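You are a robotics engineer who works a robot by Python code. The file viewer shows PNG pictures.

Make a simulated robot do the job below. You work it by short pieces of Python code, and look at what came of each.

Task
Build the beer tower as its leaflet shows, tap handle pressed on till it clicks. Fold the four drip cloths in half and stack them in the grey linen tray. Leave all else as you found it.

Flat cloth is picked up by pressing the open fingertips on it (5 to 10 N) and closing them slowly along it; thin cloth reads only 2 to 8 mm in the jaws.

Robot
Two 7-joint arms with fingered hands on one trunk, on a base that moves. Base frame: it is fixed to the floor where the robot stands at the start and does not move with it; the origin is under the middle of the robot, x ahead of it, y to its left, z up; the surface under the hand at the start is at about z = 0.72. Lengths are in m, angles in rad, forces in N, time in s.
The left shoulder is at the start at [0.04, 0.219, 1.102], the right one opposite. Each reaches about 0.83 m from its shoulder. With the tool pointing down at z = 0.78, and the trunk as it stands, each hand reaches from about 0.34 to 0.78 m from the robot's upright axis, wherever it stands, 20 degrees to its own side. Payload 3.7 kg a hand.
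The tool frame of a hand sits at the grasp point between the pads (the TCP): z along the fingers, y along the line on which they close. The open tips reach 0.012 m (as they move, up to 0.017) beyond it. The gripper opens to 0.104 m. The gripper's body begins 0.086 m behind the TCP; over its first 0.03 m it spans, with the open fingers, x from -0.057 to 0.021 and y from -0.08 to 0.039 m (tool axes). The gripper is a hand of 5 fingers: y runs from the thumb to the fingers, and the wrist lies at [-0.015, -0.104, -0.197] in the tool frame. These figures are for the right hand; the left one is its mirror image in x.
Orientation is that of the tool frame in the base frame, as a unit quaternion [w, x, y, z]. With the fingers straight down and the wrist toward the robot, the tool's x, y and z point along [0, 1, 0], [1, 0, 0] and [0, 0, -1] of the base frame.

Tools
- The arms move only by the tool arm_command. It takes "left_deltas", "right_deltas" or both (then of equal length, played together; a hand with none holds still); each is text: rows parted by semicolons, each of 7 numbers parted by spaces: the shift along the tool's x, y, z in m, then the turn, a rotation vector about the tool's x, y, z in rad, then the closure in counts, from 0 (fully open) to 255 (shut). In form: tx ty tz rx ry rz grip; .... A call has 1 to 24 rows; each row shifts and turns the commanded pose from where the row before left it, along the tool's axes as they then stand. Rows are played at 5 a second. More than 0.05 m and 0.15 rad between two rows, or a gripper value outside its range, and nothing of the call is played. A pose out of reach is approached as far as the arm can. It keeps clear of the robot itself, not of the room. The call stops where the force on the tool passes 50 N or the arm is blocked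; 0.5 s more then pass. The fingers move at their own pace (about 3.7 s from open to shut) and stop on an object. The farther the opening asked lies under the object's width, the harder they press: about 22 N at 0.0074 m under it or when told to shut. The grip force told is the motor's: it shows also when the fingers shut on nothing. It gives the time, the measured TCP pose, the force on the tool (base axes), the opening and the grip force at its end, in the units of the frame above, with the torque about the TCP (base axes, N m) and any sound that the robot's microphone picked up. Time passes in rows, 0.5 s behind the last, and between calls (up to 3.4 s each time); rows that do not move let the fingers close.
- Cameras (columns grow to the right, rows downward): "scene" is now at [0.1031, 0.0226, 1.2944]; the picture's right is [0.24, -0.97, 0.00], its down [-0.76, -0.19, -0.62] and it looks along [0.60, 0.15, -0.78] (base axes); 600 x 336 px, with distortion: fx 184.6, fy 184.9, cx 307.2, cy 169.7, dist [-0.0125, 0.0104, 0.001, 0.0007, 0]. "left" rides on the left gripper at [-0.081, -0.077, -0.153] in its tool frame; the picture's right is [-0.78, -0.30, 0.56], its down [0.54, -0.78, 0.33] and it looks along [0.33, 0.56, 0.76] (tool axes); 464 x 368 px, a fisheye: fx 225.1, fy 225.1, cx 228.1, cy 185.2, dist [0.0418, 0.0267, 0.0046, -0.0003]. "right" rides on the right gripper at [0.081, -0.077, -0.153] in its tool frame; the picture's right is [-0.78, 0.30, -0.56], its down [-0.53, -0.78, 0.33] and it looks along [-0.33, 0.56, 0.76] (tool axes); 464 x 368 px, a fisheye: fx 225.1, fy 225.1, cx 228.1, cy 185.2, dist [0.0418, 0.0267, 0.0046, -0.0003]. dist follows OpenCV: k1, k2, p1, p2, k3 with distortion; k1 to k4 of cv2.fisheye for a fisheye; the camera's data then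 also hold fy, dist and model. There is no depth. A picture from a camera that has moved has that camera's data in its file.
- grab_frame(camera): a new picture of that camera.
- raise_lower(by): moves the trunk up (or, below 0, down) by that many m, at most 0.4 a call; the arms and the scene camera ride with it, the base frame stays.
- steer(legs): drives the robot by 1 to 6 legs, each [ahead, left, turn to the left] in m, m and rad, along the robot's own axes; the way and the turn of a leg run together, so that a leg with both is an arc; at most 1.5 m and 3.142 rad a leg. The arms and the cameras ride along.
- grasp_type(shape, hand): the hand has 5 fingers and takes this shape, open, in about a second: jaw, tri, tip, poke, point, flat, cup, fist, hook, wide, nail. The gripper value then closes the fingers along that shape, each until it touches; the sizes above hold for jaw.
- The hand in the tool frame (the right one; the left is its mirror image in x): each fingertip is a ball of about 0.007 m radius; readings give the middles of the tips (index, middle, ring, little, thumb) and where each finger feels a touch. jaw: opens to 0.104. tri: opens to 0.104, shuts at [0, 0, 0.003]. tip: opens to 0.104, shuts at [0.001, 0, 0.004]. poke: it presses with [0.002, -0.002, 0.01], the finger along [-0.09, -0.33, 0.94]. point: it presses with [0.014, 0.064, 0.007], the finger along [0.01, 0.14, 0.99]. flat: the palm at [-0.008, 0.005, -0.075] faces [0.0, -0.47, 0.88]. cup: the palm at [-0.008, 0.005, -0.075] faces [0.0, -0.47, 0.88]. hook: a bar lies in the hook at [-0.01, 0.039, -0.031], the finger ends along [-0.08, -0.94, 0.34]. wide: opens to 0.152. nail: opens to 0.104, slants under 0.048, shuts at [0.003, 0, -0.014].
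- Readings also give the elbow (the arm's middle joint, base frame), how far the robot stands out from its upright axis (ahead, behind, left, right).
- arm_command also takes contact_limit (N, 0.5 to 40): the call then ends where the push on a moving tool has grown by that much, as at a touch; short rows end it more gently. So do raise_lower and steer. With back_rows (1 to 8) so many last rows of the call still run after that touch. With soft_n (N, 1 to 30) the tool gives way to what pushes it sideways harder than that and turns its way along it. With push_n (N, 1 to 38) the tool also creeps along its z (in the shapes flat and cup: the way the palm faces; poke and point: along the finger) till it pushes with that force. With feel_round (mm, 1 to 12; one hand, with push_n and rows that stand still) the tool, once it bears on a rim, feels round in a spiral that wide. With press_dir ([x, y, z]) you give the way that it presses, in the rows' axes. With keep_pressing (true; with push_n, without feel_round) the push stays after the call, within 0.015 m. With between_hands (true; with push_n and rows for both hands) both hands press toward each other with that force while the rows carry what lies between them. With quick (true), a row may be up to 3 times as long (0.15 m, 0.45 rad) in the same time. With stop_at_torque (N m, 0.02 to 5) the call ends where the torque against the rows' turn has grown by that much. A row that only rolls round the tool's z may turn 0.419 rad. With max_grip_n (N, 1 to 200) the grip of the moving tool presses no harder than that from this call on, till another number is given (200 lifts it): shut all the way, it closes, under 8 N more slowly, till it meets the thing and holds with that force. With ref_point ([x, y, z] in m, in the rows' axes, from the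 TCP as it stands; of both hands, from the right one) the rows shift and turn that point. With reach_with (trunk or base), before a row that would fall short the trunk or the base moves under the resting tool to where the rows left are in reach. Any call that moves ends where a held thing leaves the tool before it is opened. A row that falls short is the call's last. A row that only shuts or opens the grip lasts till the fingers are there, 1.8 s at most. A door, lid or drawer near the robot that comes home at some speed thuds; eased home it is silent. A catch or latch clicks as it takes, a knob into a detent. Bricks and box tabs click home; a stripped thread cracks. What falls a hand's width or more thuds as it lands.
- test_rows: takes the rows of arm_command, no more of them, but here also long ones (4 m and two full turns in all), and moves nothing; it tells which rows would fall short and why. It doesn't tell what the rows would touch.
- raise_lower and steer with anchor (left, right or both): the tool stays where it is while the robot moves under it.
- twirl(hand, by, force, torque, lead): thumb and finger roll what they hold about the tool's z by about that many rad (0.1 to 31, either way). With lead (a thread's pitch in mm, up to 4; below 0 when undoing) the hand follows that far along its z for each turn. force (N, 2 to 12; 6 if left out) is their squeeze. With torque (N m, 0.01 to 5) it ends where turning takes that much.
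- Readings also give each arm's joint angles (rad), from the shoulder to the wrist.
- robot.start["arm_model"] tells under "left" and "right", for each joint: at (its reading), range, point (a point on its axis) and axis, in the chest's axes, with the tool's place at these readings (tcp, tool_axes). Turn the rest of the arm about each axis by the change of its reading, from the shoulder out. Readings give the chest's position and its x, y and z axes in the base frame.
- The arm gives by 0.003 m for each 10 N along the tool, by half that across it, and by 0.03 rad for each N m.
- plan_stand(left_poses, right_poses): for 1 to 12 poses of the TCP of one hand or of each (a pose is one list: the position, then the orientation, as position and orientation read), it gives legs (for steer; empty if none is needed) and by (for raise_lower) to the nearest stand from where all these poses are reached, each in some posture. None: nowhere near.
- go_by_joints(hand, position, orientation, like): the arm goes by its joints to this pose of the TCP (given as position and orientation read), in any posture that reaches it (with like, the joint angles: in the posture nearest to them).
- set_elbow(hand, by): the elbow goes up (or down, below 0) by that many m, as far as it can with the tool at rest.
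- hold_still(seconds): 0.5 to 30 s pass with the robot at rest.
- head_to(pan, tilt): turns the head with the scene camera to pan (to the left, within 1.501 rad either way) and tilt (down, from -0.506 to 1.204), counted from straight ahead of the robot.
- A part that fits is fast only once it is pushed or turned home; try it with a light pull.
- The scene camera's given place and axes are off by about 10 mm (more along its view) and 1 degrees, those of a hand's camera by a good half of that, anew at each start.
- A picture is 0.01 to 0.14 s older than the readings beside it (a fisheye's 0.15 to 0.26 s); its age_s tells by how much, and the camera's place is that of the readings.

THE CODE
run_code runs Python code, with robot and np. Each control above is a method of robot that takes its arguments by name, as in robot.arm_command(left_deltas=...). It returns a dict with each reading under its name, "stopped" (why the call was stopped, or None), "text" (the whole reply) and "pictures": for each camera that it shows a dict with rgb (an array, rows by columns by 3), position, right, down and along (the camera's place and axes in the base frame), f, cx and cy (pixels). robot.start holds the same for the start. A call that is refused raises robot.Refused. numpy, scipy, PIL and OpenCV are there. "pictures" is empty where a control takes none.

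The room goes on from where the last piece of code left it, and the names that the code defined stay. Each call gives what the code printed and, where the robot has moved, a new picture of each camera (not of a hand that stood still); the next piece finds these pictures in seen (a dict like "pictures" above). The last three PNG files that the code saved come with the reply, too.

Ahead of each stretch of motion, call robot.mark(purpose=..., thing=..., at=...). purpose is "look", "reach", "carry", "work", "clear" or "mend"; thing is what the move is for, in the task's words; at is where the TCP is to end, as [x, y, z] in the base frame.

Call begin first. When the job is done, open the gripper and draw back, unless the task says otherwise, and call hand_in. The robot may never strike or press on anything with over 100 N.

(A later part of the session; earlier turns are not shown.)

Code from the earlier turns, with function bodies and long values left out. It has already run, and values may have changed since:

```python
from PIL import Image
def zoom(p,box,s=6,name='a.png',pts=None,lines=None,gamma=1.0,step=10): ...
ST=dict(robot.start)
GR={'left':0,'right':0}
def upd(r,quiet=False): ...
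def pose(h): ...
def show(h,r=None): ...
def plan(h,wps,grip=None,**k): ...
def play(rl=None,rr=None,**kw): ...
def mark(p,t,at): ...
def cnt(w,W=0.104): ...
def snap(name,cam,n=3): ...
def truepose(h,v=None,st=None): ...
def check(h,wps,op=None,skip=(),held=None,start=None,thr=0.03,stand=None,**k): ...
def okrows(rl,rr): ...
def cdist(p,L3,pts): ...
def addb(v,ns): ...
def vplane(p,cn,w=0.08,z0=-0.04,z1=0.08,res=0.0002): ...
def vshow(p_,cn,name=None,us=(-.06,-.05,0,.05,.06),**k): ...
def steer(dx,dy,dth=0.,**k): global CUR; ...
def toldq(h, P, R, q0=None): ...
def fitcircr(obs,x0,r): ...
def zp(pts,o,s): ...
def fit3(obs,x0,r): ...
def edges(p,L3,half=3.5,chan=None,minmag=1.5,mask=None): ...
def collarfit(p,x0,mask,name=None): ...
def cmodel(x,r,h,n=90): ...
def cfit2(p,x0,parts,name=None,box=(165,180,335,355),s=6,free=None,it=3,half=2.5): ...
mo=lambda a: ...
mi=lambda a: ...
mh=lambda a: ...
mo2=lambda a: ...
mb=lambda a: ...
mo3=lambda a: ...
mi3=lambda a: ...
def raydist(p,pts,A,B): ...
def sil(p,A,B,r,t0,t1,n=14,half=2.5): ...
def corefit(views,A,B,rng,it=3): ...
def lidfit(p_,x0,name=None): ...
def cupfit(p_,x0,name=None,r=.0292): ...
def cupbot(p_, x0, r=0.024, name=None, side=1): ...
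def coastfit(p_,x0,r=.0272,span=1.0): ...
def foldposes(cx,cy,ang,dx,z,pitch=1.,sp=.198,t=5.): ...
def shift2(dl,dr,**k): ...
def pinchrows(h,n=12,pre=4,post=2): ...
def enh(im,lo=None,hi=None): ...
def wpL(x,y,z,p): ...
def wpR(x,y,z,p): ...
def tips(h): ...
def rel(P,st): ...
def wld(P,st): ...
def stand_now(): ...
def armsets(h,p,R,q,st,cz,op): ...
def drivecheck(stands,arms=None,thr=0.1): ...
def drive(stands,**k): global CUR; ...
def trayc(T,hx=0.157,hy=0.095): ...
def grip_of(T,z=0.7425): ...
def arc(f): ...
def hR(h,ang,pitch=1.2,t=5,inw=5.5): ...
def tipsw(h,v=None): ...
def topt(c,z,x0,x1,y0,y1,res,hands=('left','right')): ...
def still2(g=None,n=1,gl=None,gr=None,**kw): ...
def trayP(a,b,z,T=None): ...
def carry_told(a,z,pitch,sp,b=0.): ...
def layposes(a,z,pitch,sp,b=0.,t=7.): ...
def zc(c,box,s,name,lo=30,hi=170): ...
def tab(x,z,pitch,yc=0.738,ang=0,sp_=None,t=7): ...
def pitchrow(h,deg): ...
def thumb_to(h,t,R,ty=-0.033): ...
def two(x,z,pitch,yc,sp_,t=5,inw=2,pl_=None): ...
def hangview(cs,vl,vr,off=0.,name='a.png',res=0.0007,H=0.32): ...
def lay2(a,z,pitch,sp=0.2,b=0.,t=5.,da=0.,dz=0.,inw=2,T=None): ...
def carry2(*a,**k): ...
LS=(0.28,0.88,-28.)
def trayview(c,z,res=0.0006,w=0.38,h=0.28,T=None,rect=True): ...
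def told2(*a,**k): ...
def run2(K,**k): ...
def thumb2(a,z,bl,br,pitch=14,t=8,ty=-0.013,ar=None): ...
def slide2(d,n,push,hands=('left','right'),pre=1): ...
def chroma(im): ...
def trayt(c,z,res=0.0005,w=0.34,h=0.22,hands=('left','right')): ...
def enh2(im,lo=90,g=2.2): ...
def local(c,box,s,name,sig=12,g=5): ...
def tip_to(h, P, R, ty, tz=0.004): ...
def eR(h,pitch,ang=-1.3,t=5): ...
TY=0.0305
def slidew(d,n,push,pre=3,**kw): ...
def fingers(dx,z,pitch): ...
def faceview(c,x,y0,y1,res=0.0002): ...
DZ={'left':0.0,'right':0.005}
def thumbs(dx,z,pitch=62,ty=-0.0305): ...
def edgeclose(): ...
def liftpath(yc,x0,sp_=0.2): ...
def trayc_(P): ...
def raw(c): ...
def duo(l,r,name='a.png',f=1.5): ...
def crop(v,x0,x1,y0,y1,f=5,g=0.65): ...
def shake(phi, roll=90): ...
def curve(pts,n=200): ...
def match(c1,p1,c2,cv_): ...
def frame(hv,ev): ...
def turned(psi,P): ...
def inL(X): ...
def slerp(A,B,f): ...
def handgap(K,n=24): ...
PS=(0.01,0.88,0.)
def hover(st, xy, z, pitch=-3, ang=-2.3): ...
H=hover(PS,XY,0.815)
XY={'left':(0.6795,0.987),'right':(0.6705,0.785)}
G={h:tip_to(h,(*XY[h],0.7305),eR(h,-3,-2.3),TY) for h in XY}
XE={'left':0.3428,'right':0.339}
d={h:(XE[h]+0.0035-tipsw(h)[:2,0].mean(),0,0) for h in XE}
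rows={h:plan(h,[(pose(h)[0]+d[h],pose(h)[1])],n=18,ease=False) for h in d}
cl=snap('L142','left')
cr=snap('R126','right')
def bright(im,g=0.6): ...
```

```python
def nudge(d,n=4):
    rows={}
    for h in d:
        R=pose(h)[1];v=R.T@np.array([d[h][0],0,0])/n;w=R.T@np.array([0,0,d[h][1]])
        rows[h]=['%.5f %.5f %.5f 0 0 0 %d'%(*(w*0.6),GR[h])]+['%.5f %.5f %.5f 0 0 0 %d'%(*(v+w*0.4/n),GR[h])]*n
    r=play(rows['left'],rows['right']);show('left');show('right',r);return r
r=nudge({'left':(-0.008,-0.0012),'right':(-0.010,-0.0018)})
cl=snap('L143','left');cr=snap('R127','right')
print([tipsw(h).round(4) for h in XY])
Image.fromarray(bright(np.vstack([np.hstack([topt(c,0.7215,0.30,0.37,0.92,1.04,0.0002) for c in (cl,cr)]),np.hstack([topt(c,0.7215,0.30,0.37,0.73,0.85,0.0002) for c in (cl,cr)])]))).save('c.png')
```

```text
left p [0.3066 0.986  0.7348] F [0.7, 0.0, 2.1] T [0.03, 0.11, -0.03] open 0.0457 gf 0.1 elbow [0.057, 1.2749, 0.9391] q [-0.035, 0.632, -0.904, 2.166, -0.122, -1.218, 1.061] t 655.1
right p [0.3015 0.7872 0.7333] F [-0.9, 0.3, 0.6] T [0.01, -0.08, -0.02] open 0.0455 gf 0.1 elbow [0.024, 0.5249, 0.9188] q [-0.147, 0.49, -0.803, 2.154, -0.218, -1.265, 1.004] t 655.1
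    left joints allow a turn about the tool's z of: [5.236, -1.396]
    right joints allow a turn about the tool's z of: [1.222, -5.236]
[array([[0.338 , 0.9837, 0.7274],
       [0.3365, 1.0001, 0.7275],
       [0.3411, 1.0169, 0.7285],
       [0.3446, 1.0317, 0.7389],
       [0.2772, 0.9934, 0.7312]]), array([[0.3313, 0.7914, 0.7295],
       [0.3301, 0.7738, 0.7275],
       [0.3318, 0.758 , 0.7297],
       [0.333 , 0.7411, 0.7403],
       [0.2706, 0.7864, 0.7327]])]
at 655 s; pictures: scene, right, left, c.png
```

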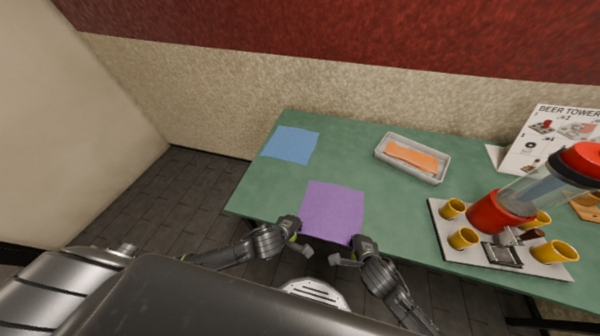

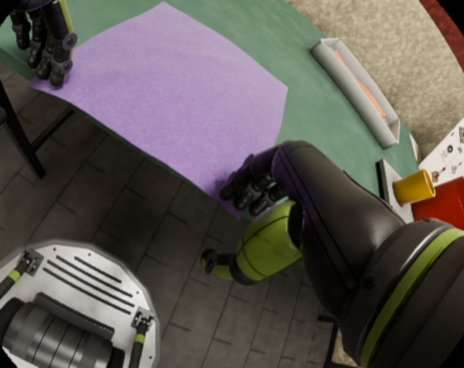

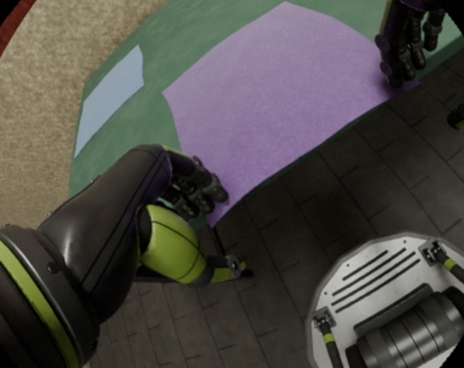

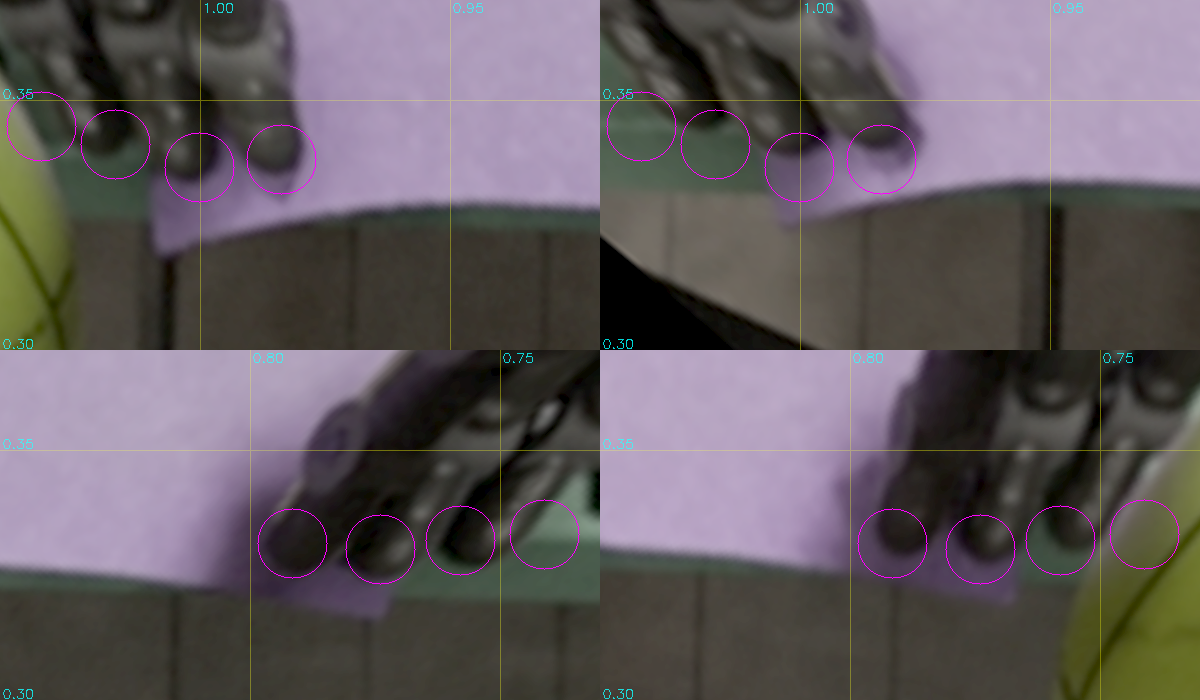

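```python
XE={'left':0.3378,'right':0.3335};YG={'left':0.989,'right':0.786}
def onP(dx,z,pitch=-3): return {h:tip_to(h,(XE[h]+dx,YG[h],z+(0.002 if h=='right' else 0)),eR(h,pitch,-2.3),TY) for h in YG}
r=run2([onP(0.002,0.734),onP(0.017,0.735),onP(0.023,0.7285)],v=0.009)
r=slidew({'left':(-0.0105,0,0),'right':(-0.012,0,0)},4,4.0,pre=6)
cl=snap('L144','left');cr=snap('R128','right')
print([tipsw(h).round(4) for h in XY])
Image.fromarray(bright(np.vstack([np.hstack([topt(c,0.7215,0.30,0.37,0.92,1.04,0.0002) for c in (cl,cr)]),np.hstack([topt(c,0.7215,0.30,0.37,0.73,0.85,0.0002) for c in (cl,cr)])]))).save('c.png')
```

```text
left p [0.3299 0.9854 0.7354] F [0.0, 0.1, 1.9] T [0.05, 0.13, -0.02] open 0.046 gf 0.0 elbow [0.071, 1.2699, 0.9359] q [0.017, 0.613, -0.881, 2.121, -0.063, -1.204, 1.03] t 657.6
right p [0.3263 0.788  0.736 ] F [-0.1, -0.4, 1.5] T [-0.04, -0.09, -0.05] open 0.046 gf 0.1 elbow [0.0429, 0.5329, 0.9139] q [-0.08, 0.461, -0.778, 2.114, -0.159, -1.29, 0.969] t 657.6
    left joints allow a turn about the tool's z of: [4.887, -1.396]
    right joints allow a turn about the tool's z of: [1.222, -5.061]
left p [0.322  0.9852 0.7363] F [2.6, 0.0, 4.3] T [0.05, 0.01, -0.06] open 0.0467 gf 0.2 elbow [0.0641, 1.2719, 0.9371] q [-0.009, 0.62, -0.885, 2.142, -0.091, -1.203, 1.04] t 660.1
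right p [0.3163 0.7877 0.7369] F [2.3, -0.1, 3.1] T [-0.01, -0.15, 0.01] open 0.0467 gf 0.0 elbow [0.034, 0.5311, 0.9149] q [-0.112, 0.469, -0.784, 2.138, -0.188, -1.285, 0.979] t 660.1
    left joints allow a turn about the tool's z of: [5.061, -1.396]
    right joints allow a turn about the tool's z of: [1.222, -5.236]
[array([[0.3534, 0.9828, 0.7293],
       [0.3574, 0.9997, 0.7274],
       [0.3566, 1.0161, 0.7301],
       [0.36  , 1.0309, 0.7404],
       [0.2926, 0.9927, 0.7325]]), array([[0.3461, 0.7916, 0.7331],
       [0.3469, 0.7749, 0.7308],
       [0.3464, 0.7582, 0.7333],
       [0.3474, 0.7414, 0.744 ],
       [0.2854, 0.7871, 0.7363]])]
at 660 s; pictures: scene, right, left, c.png
```

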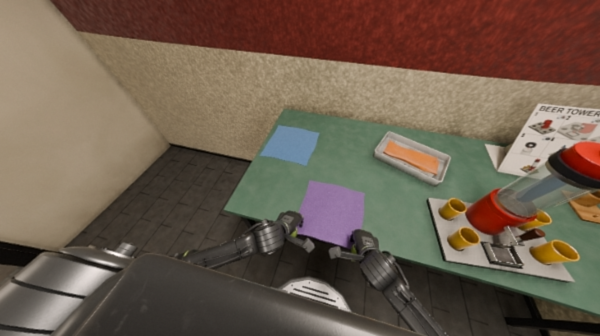

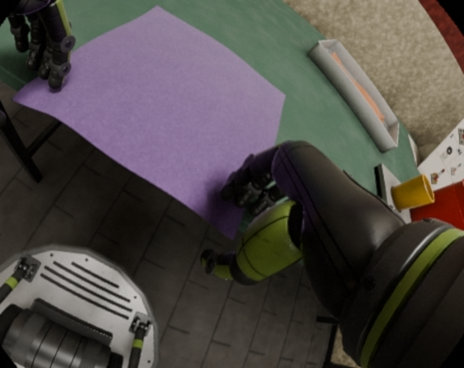

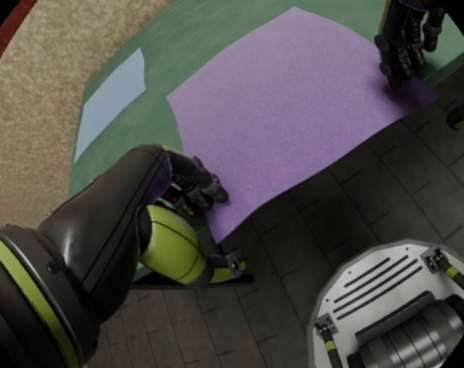

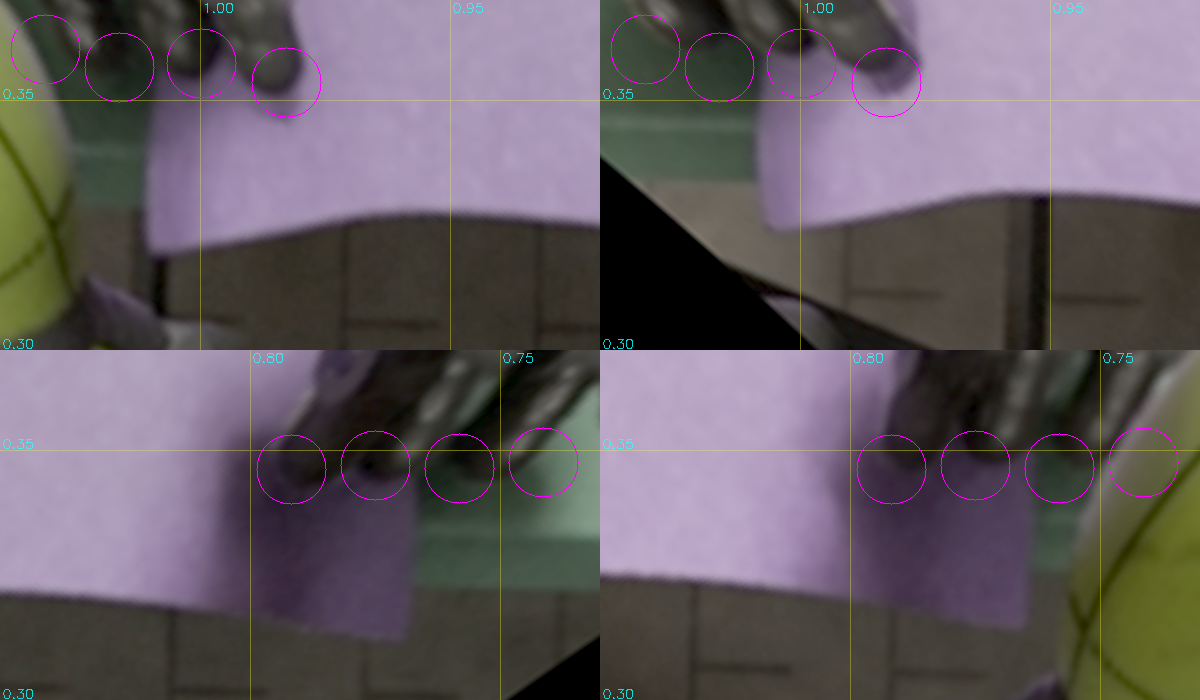

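```python
XE={'left':0.3388,'right':0.3355};YG={'left':0.988,'right':0.787};print(DZ)
mark('reach','purple drip cloth: corners, thumbs under the hem',(0.33,0.887,0.72))
K=[fingers(0.008,0.741,6),fingers(0.003,0.742,35),thumbs(-0.02,0.688),thumbs(-0.0105,0.692)]
print(handgap(K)[:,1].min())
for h in YG: check(h,[k[h] for k in K],thr=0.0)
r=run2(K,v=0.015,w=0.11)
cl=snap('L145','left');cr=snap('R129','right')
duo('L145','R129')
print([tipsw(h).round(4) for h in XY])
Image.fromarray(np.hstack([crop('L145',180,300,180,300,5),crop('R129',164,284,180,300,5)])).save('b.png')
```

```text
{'left': 0.0, 'right': 0.005}
0.064
left n 15 ik err 0.0 q [-0.05  0.49 -1.28  1.4  -1.86 -1.32  2.34] elbow [0.046 1.232 0.916] {'hand-table': (-0.04, 14)}
right n 15 ik err 0.0 q [-0.08  0.44 -1.24  1.4  -1.86 -1.33  2.28] elbow [0.036 0.543 0.909] {'hand-table': (-0.036, 14)}
left p [0.3346 0.9801 0.7206] F [0.2, 1.9, 1.3] T [0.03, 0.2, -0.3] open 0.0455 gf 0.1 elbow [0.007, 1.2201, 0.9131] q [-0.194, 0.443, -1.045, 1.417, -2.033, -1.175, 2.381] t 663.5
right p [0.3338 0.7889 0.7225] F [-0.7, 0.4, -0.3] T [-0.04, -0.05, -0.17] open 0.0455 gf 0.1 elbow [-0.007, 0.561, 0.9079] q [-0.232, 0.377, -0.986, 1.407, -2.066, -1.169, 2.349] t 663.5
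    left joints allow a turn about the tool's z of: [2.443, -1.396]
    right joints allow a turn about the tool's z of: [1.396, -2.443]
[array([[0.3543, 0.9796, 0.7438],
       [0.3562, 0.996 , 0.7425],
       [0.3552, 1.013 , 0.7458],
       [0.3476, 1.0281, 0.753 ],
       [0.3243, 0.9879, 0.6905]]), array([[0.3506, 0.7941, 0.7488],
       [0.352 , 0.7771, 0.748 ],
       [0.3507, 0.7607, 0.7504],
       [0.3416, 0.7441, 0.7566],
       [0.3214, 0.7875, 0.6957]])]
at 664 s; pictures: scene, right, left, a.png, b.png
```

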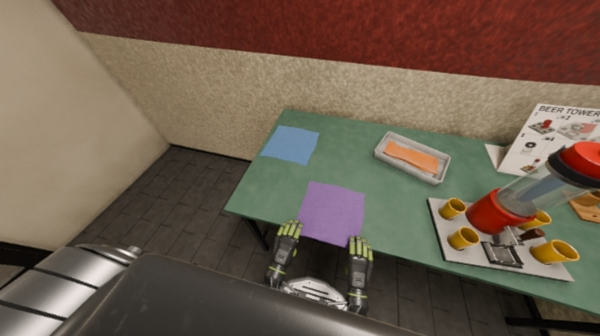

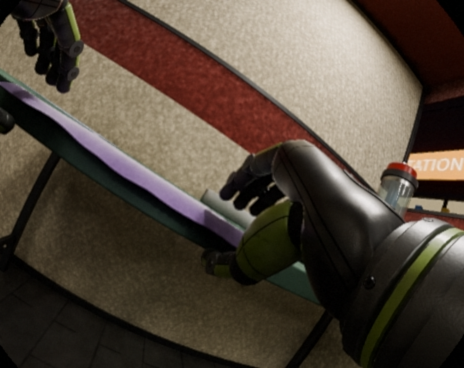

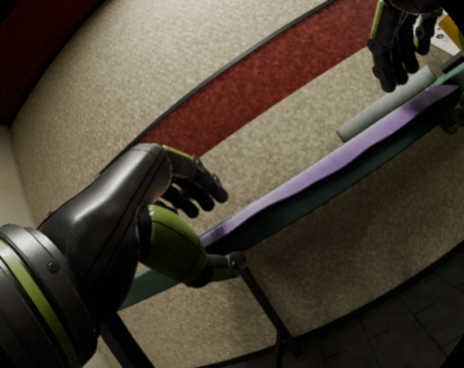

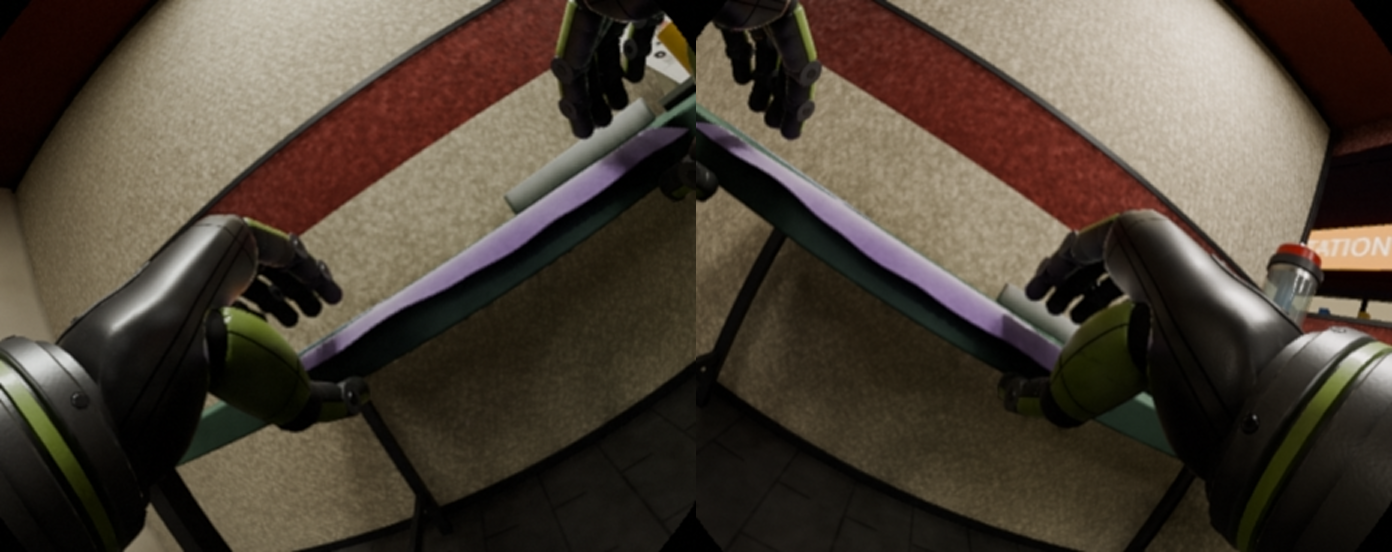

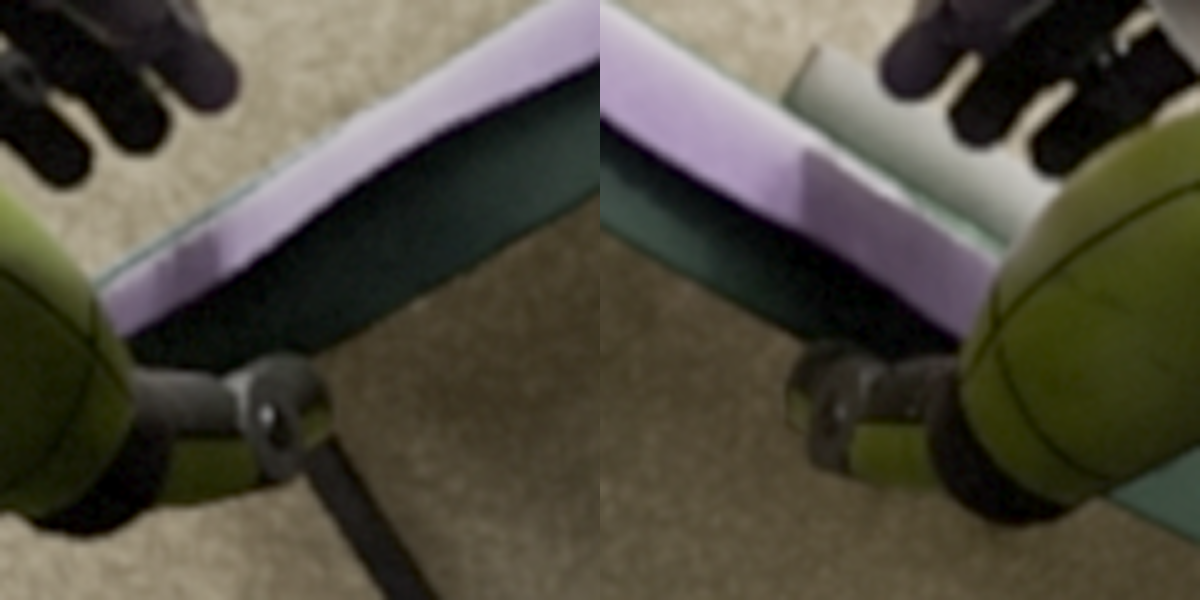

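```python
Image.fromarray(np.vstack([np.hstack([faceview(c,0.322,0.92,1.04) for c in (cl,cr)]),np.hstack([faceview(c,0.318,0.73,0.85) for c in (cl,cr)])])).save('c.png')
print(truepose('left')[0],truepose('right')[0],cl['position'],cr['position'])
```

```text
[0.3369 0.987  0.719 ] [0.3338 0.7873 0.7238] [0.1573 0.9234 0.7255] [0.1549 0.8506 0.733 ]
at 664 s; pictures: c.png
```

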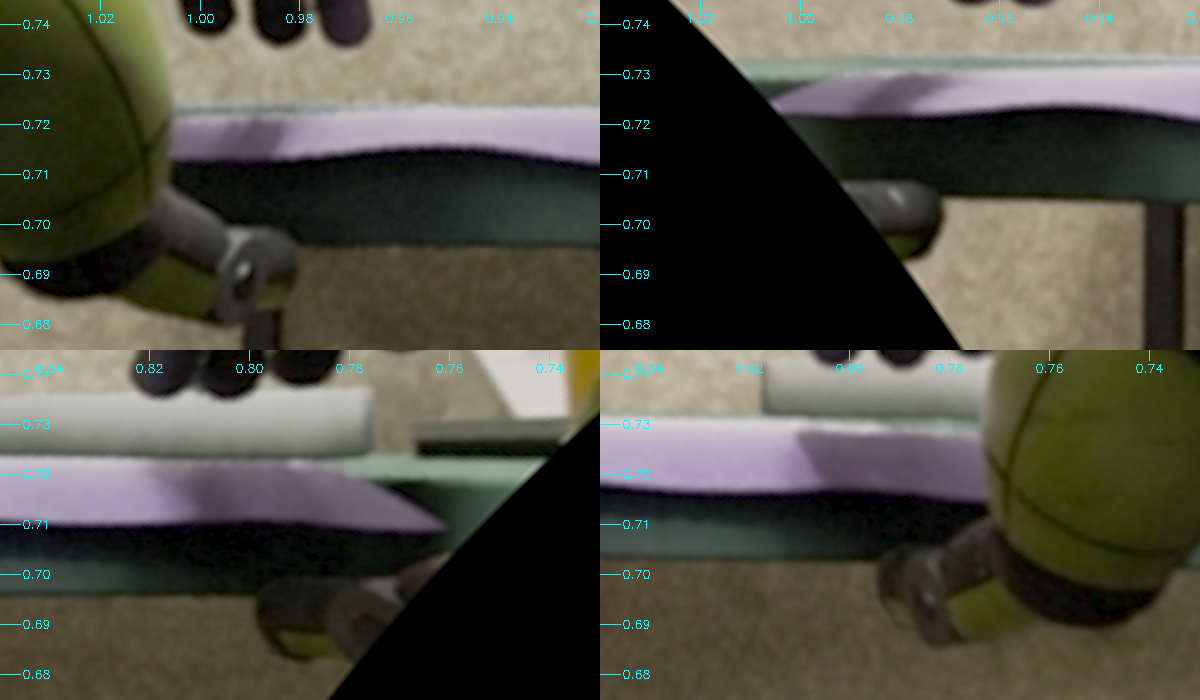

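```python
DZ={'left':0.0,'right':0.0062}
r=run2([thumbs(-0.0095,0.697),thumbs(-0.0095,0.713)],v=0.008)
cl=snap('L146','left');cr=snap('R130','right')
print([tipsw(h).round(4) for h in XY])
Image.fromarray(np.hstack([crop('L146',180,300,170,290,5),crop('R130',164,284,170,290,5)])).save('b.png')
Image.fromarray(np.vstack([np.hstack([faceview(c,0.322,0.92,1.04) for c in (cl,cr)]),np.hstack([faceview(c,0.318,0.73,0.85) for c in (cl,cr)])])).save('c.png')
```

```text
left p [0.3393 0.9804 0.7429] F [0.3, 1.9, 1.1] T [0.04, 0.17, -0.29] open 0.0455 gf 0.1 elbow [0.0049, 1.229, 0.917] q [-0.206, 0.471, -1.031, 1.508, -2.018, -1.157, 2.33] t 665.5
right p [0.3381 0.7894 0.7459] F [-1.0, 0.4, -0.3] T [-0.04, -0.05, -0.18] open 0.0455 gf 0.0 elbow [-0.0121, 0.5529, 0.9121] q [-0.253, 0.401, -0.969, 1.513, -2.042, -1.14, 2.281] t 665.5
    left joints allow a turn about the tool's z of: [2.443, -1.745]
    right joints allow a turn about the tool's z of: [1.571, -2.443]
[array([[0.3586, 0.98  , 0.7664],
       [0.3605, 0.9964, 0.765 ],
       [0.3594, 1.0134, 0.7682],
       [0.3516, 1.0286, 0.7751],
       [0.3296, 0.9878, 0.7124]]), array([[0.3547, 0.7944, 0.7724],
       [0.3561, 0.7774, 0.7716],
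       [0.3546, 0.761 , 0.7739],
       [0.3453, 0.7444, 0.78  ],
       [0.3259, 0.7881, 0.719 ]])]
at 666 s; pictures: scene, right, left, b.png, c.png
```

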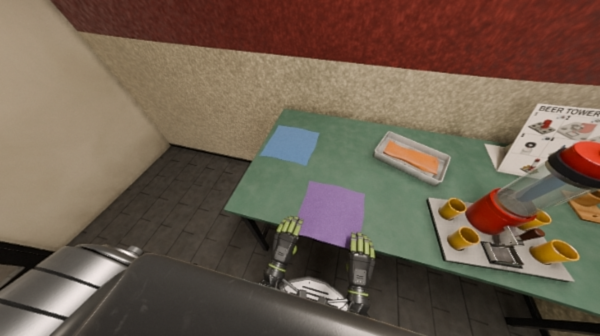

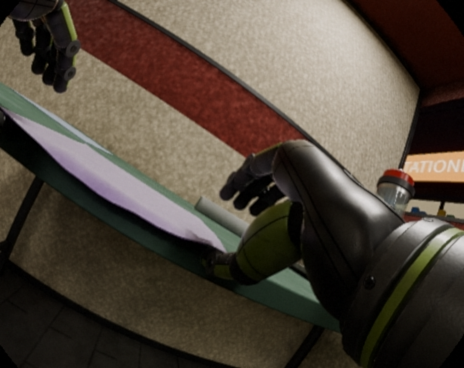

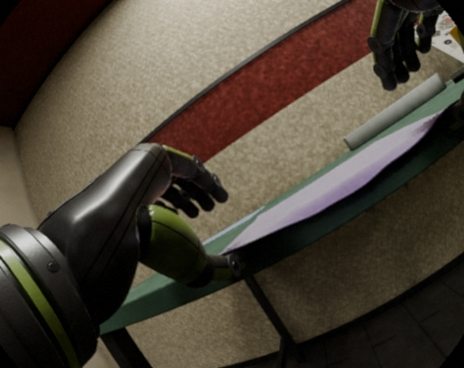

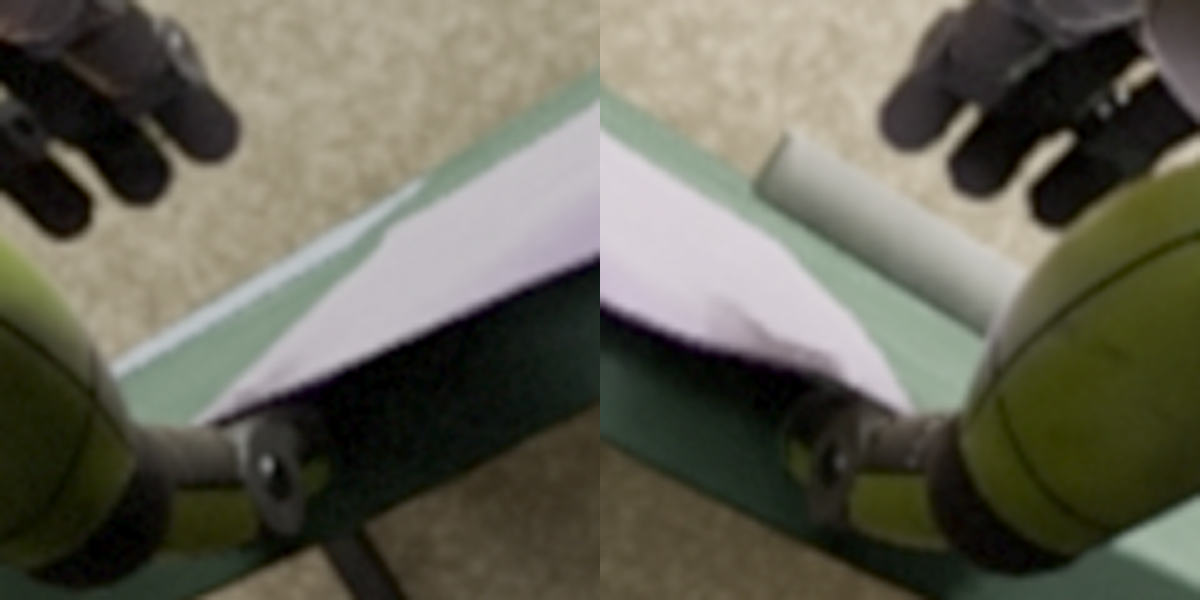

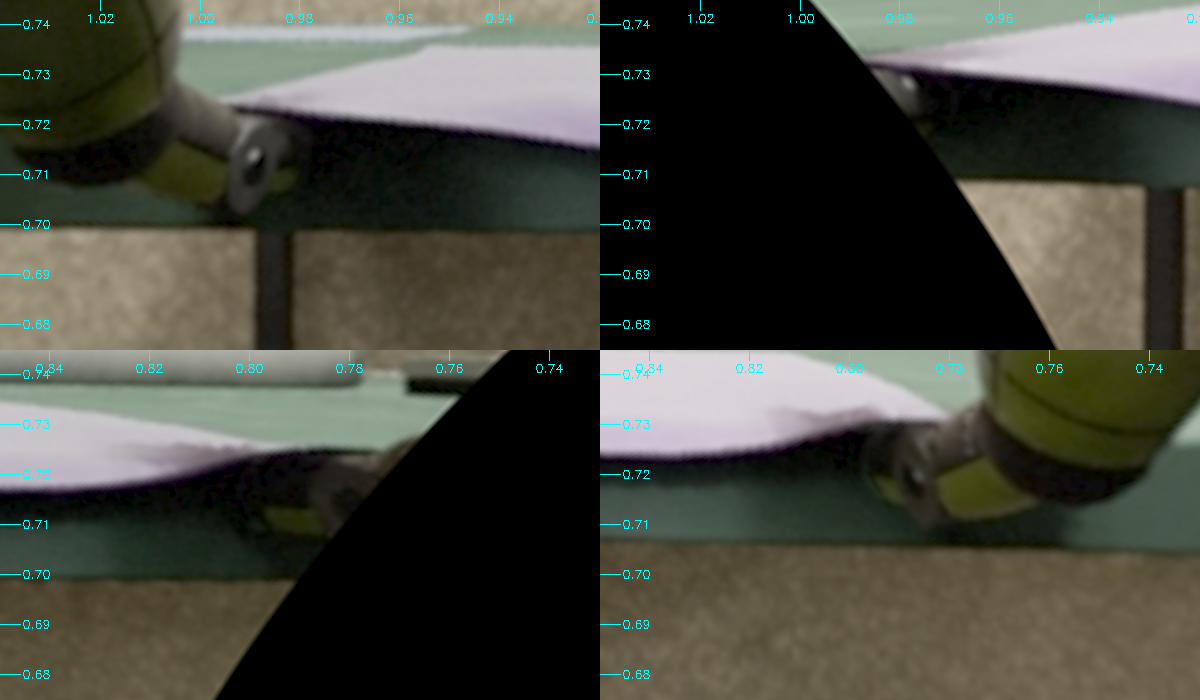

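```python
def edgeclose(f=10):
    tg=thumbs(-0.009,0.7185,ty=-0.007);gs=list(np.linspace(GR['left'],255,9)[1:])
    rl=plan('left',[tg['left']],grip=gs,n=8,ease=False)+['0 0 0 0 0 0 255']*3
    rr=plan('right',[tg['right']],grip=gs,n=8,ease=False)+['0 0 0 0 0 0 255']*3
    r=play(rl,rr,max_grip_n=f);show('left');show('right',r);return r
mark('reach','purple drip cloth: pinch both near corners',(0.333,0.887,0.725))
r=edgeclose(10)
cl=snap('L147','left');cr=snap('R131','right')
duo('L147','R131')
Image.fromarray(np.hstack([crop('L147',180,300,170,290,5),crop('R131',164,284,170,290,5)])).save('b.png')
```

```text
left p [0.3269 0.9813 0.7273] F [-0.1, 1.3, 2.5] T [0.03, 0.19, -0.32] open 0.0 gf 9.4 elbow [0.0031, 1.2229, 0.9148] q [-0.209, 0.452, -1.051, 1.438, -2.044, -1.203, 2.375] t 668.2
right p [0.3263 0.7873 0.7316] F [-0.2, 0.7, 1.6] T [-0.08, -0.08, -0.17] open 0.0 gf 10.6 elbow [-0.0141, 0.556, 0.9111] q [-0.257, 0.393, -0.986, 1.456, -2.063, -1.176, 2.311] t 668.2
    left_mean force: [0.01, 1.93, 1.72]
    right_mean force: [-0.29, 0.51, 0.69]
    left joints allow a turn about the tool's z of: [2.443, -1.396]
    right joints allow a turn about the tool's z of: [1.571, -2.443]
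at 668 s; pictures: scene, right, left, a.png, b.png
```

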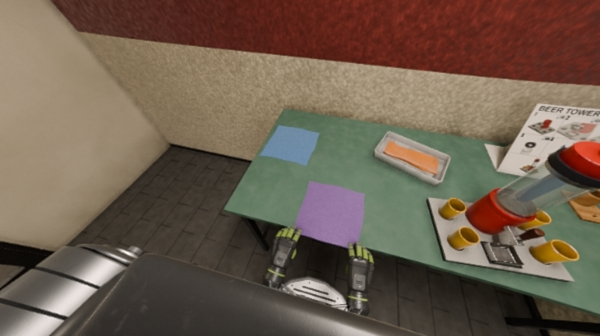

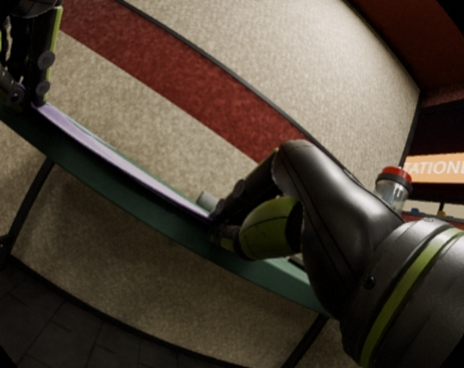

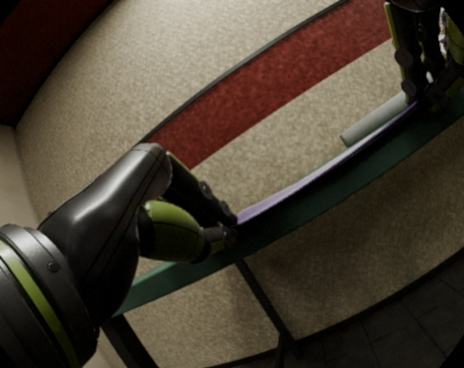

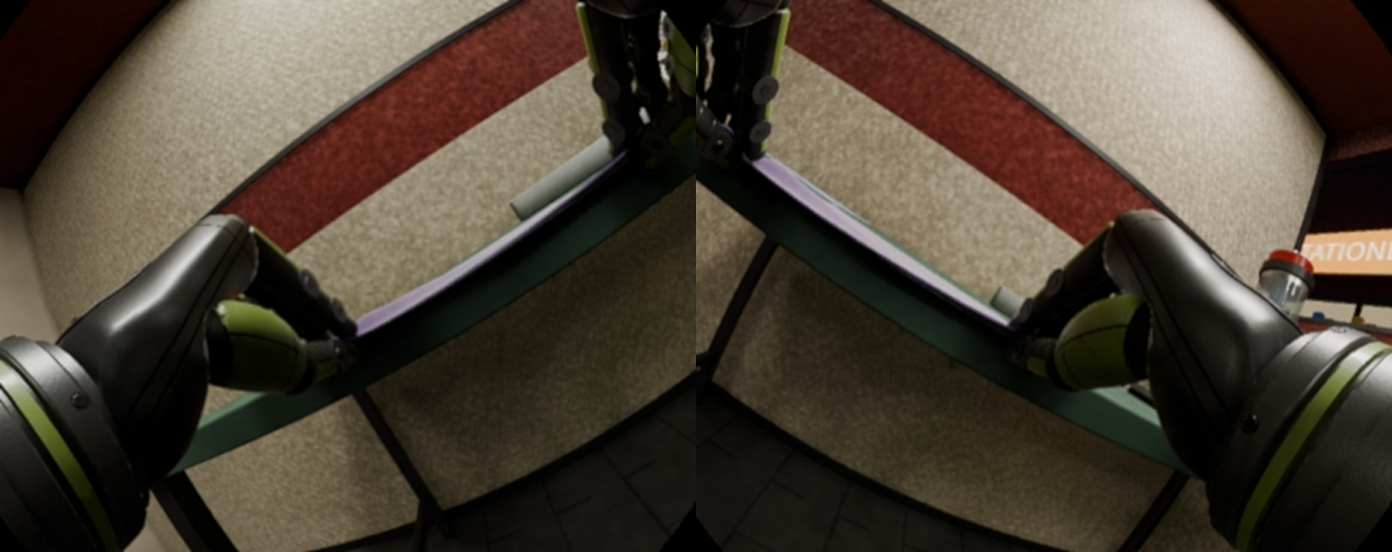

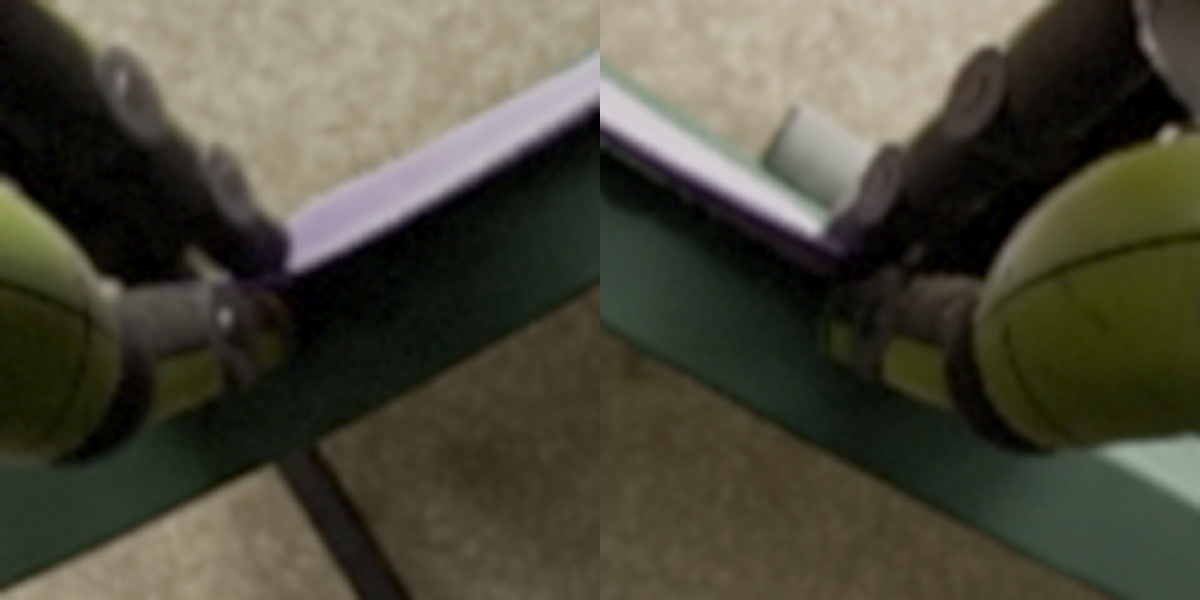

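```python
K=liftpath(0.8875,0.329)
print(handgap(K)[:,1:3].T)
mark('carry','purple drip cloth: lift it toward the linen tray',(K[-1]['left'][0]+K[-1]['right'][0])/2)
r=run2(K,v=0.026,w=0.09)
cl=snap('L148','left');cr=snap('R132','right');cs=snap('S76','scene')
duo('L148','R132')
hangview([cl,cr,cs],'L148','R132',0.018,'b.png',res=0.0008)
A={h:(*pose(h),np.array(ST[h+'_joint angles'])) for h in YG};drivecheck([LS])
```

```text
[[0.066 0.066 0.066 0.066 0.067 0.067 0.067 0.067 0.068 0.068 0.068 0.068 0.069 0.069 0.069 0.069 0.069 0.069 0.071 0.071 0.071 0.07  0.069 0.068 0.067]
 [0.194 0.193 0.192 0.192 0.192 0.192 0.192 0.192 0.192 0.193 0.193 0.193 0.193 0.193 0.193 0.193 0.193 0.193 0.195 0.196 0.196 0.195 0.195 0.194 0.193]]
left p [0.6108 0.9306 1.0312] F [0.2, 1.1, 1.4] T [-0.06, 0.21, -0.17] open 0.0 gf 10.1 elbow [0.2729, 1.1522, 0.981] q [0.728, 0.209, -0.726, 1.873, -0.166, -1.365, 0.819] t 673.6
right p [0.6312 0.7392 1.0285] F [-0.5, 0.2, -0.1] T [-0.03, -0.05, -0.09] open 0.0 gf 10.3 elbow [0.243, 0.5351, 0.9839] q [0.653, 0.44, -0.49, 1.871, 0.255, -1.08, 0.534] t 673.6
    left joints allow a turn about the tool's z of: [4.014, -1.222]
    right joints allow a turn about the tool's z of: [2.094, -3.665]
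{'right-arm-tube': (0.092, np.float64(1.0)), 'right-arm-collar': (0.081, np.float64(1.0)), 'right-arm-lid': (0.087, np.float64(1.0))}
at 675 s; pictures: scene, right, left, a.png, b.png
```

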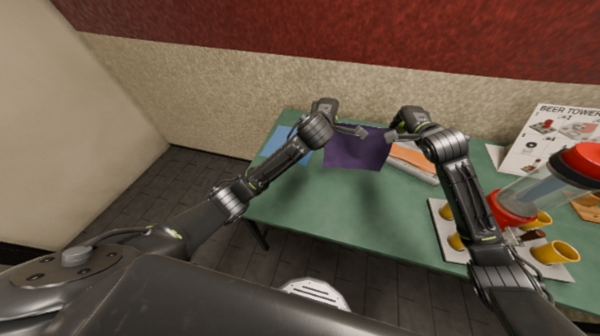

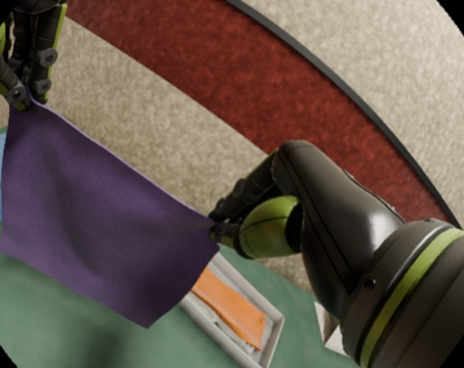

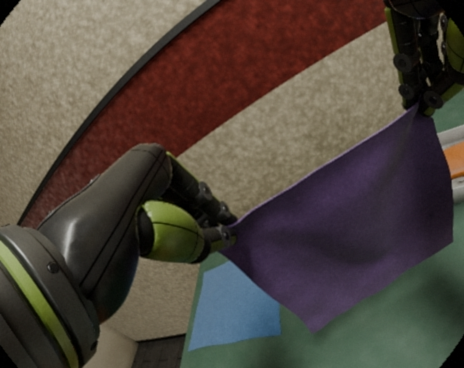

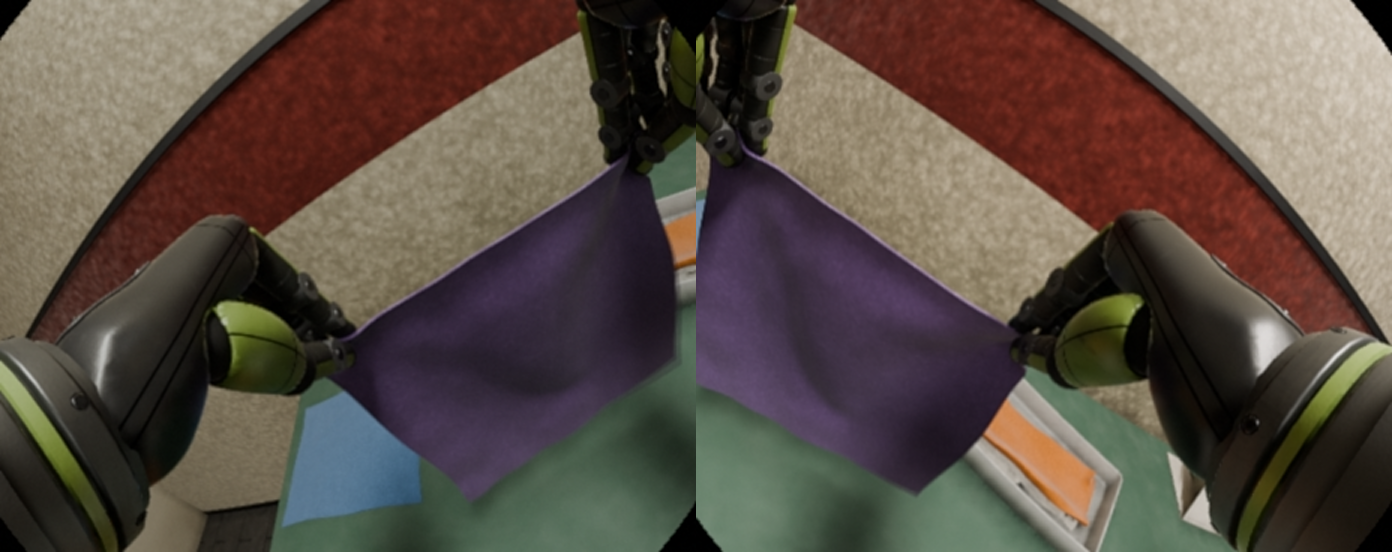

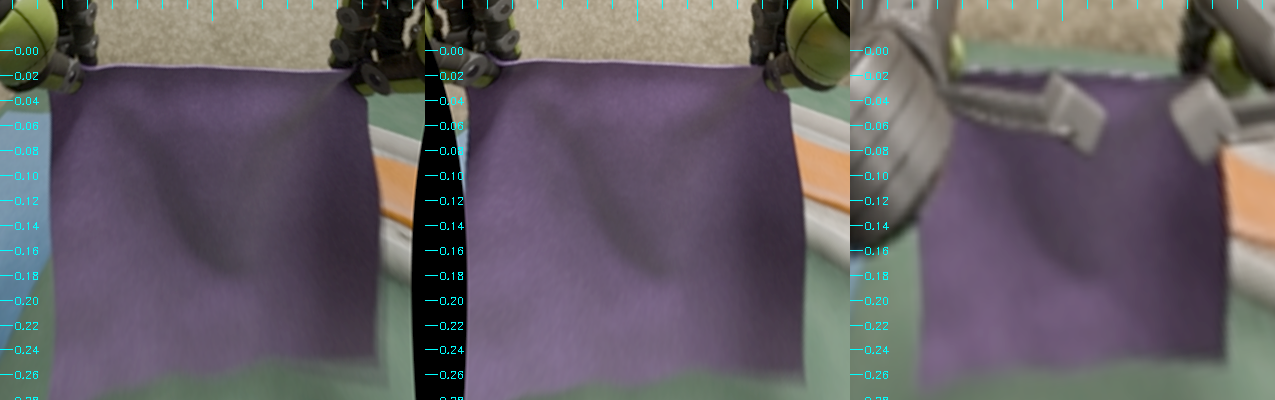

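```python
mark('carry','purple drip cloth to the linen tray',trayP(-0.01,0,1.03))
drive([LS]);upd(robot.hold_still(seconds=1.0))
cl=snap('L149','left',5);cr=snap('R133','right',5);cs=snap('S77','scene',5)
print(trayc_(truepose('left')[0]),trayc_(truepose('right')[0]),GR)
zoom(cl,(280,190,464,350),5,'a.png',gamma=0.7)
zoom(cr,(0,210,190,360),5,'b.png',gamma=0.7)
zoom(cs,(305,115,400,205),9,'c.png',gamma=0.7)
```

```text
[[ 0.262  0.066 -0.483]]
robot [  0.2848   0.8814 -27.6166] t 677.8 []
[-0.0074  0.101   1.0281] [-0.0086 -0.098   1.0278] {'left': 255, 'right': 255}
at 680 s; pictures: scene, right, left, a.png, b.png, c.png
```

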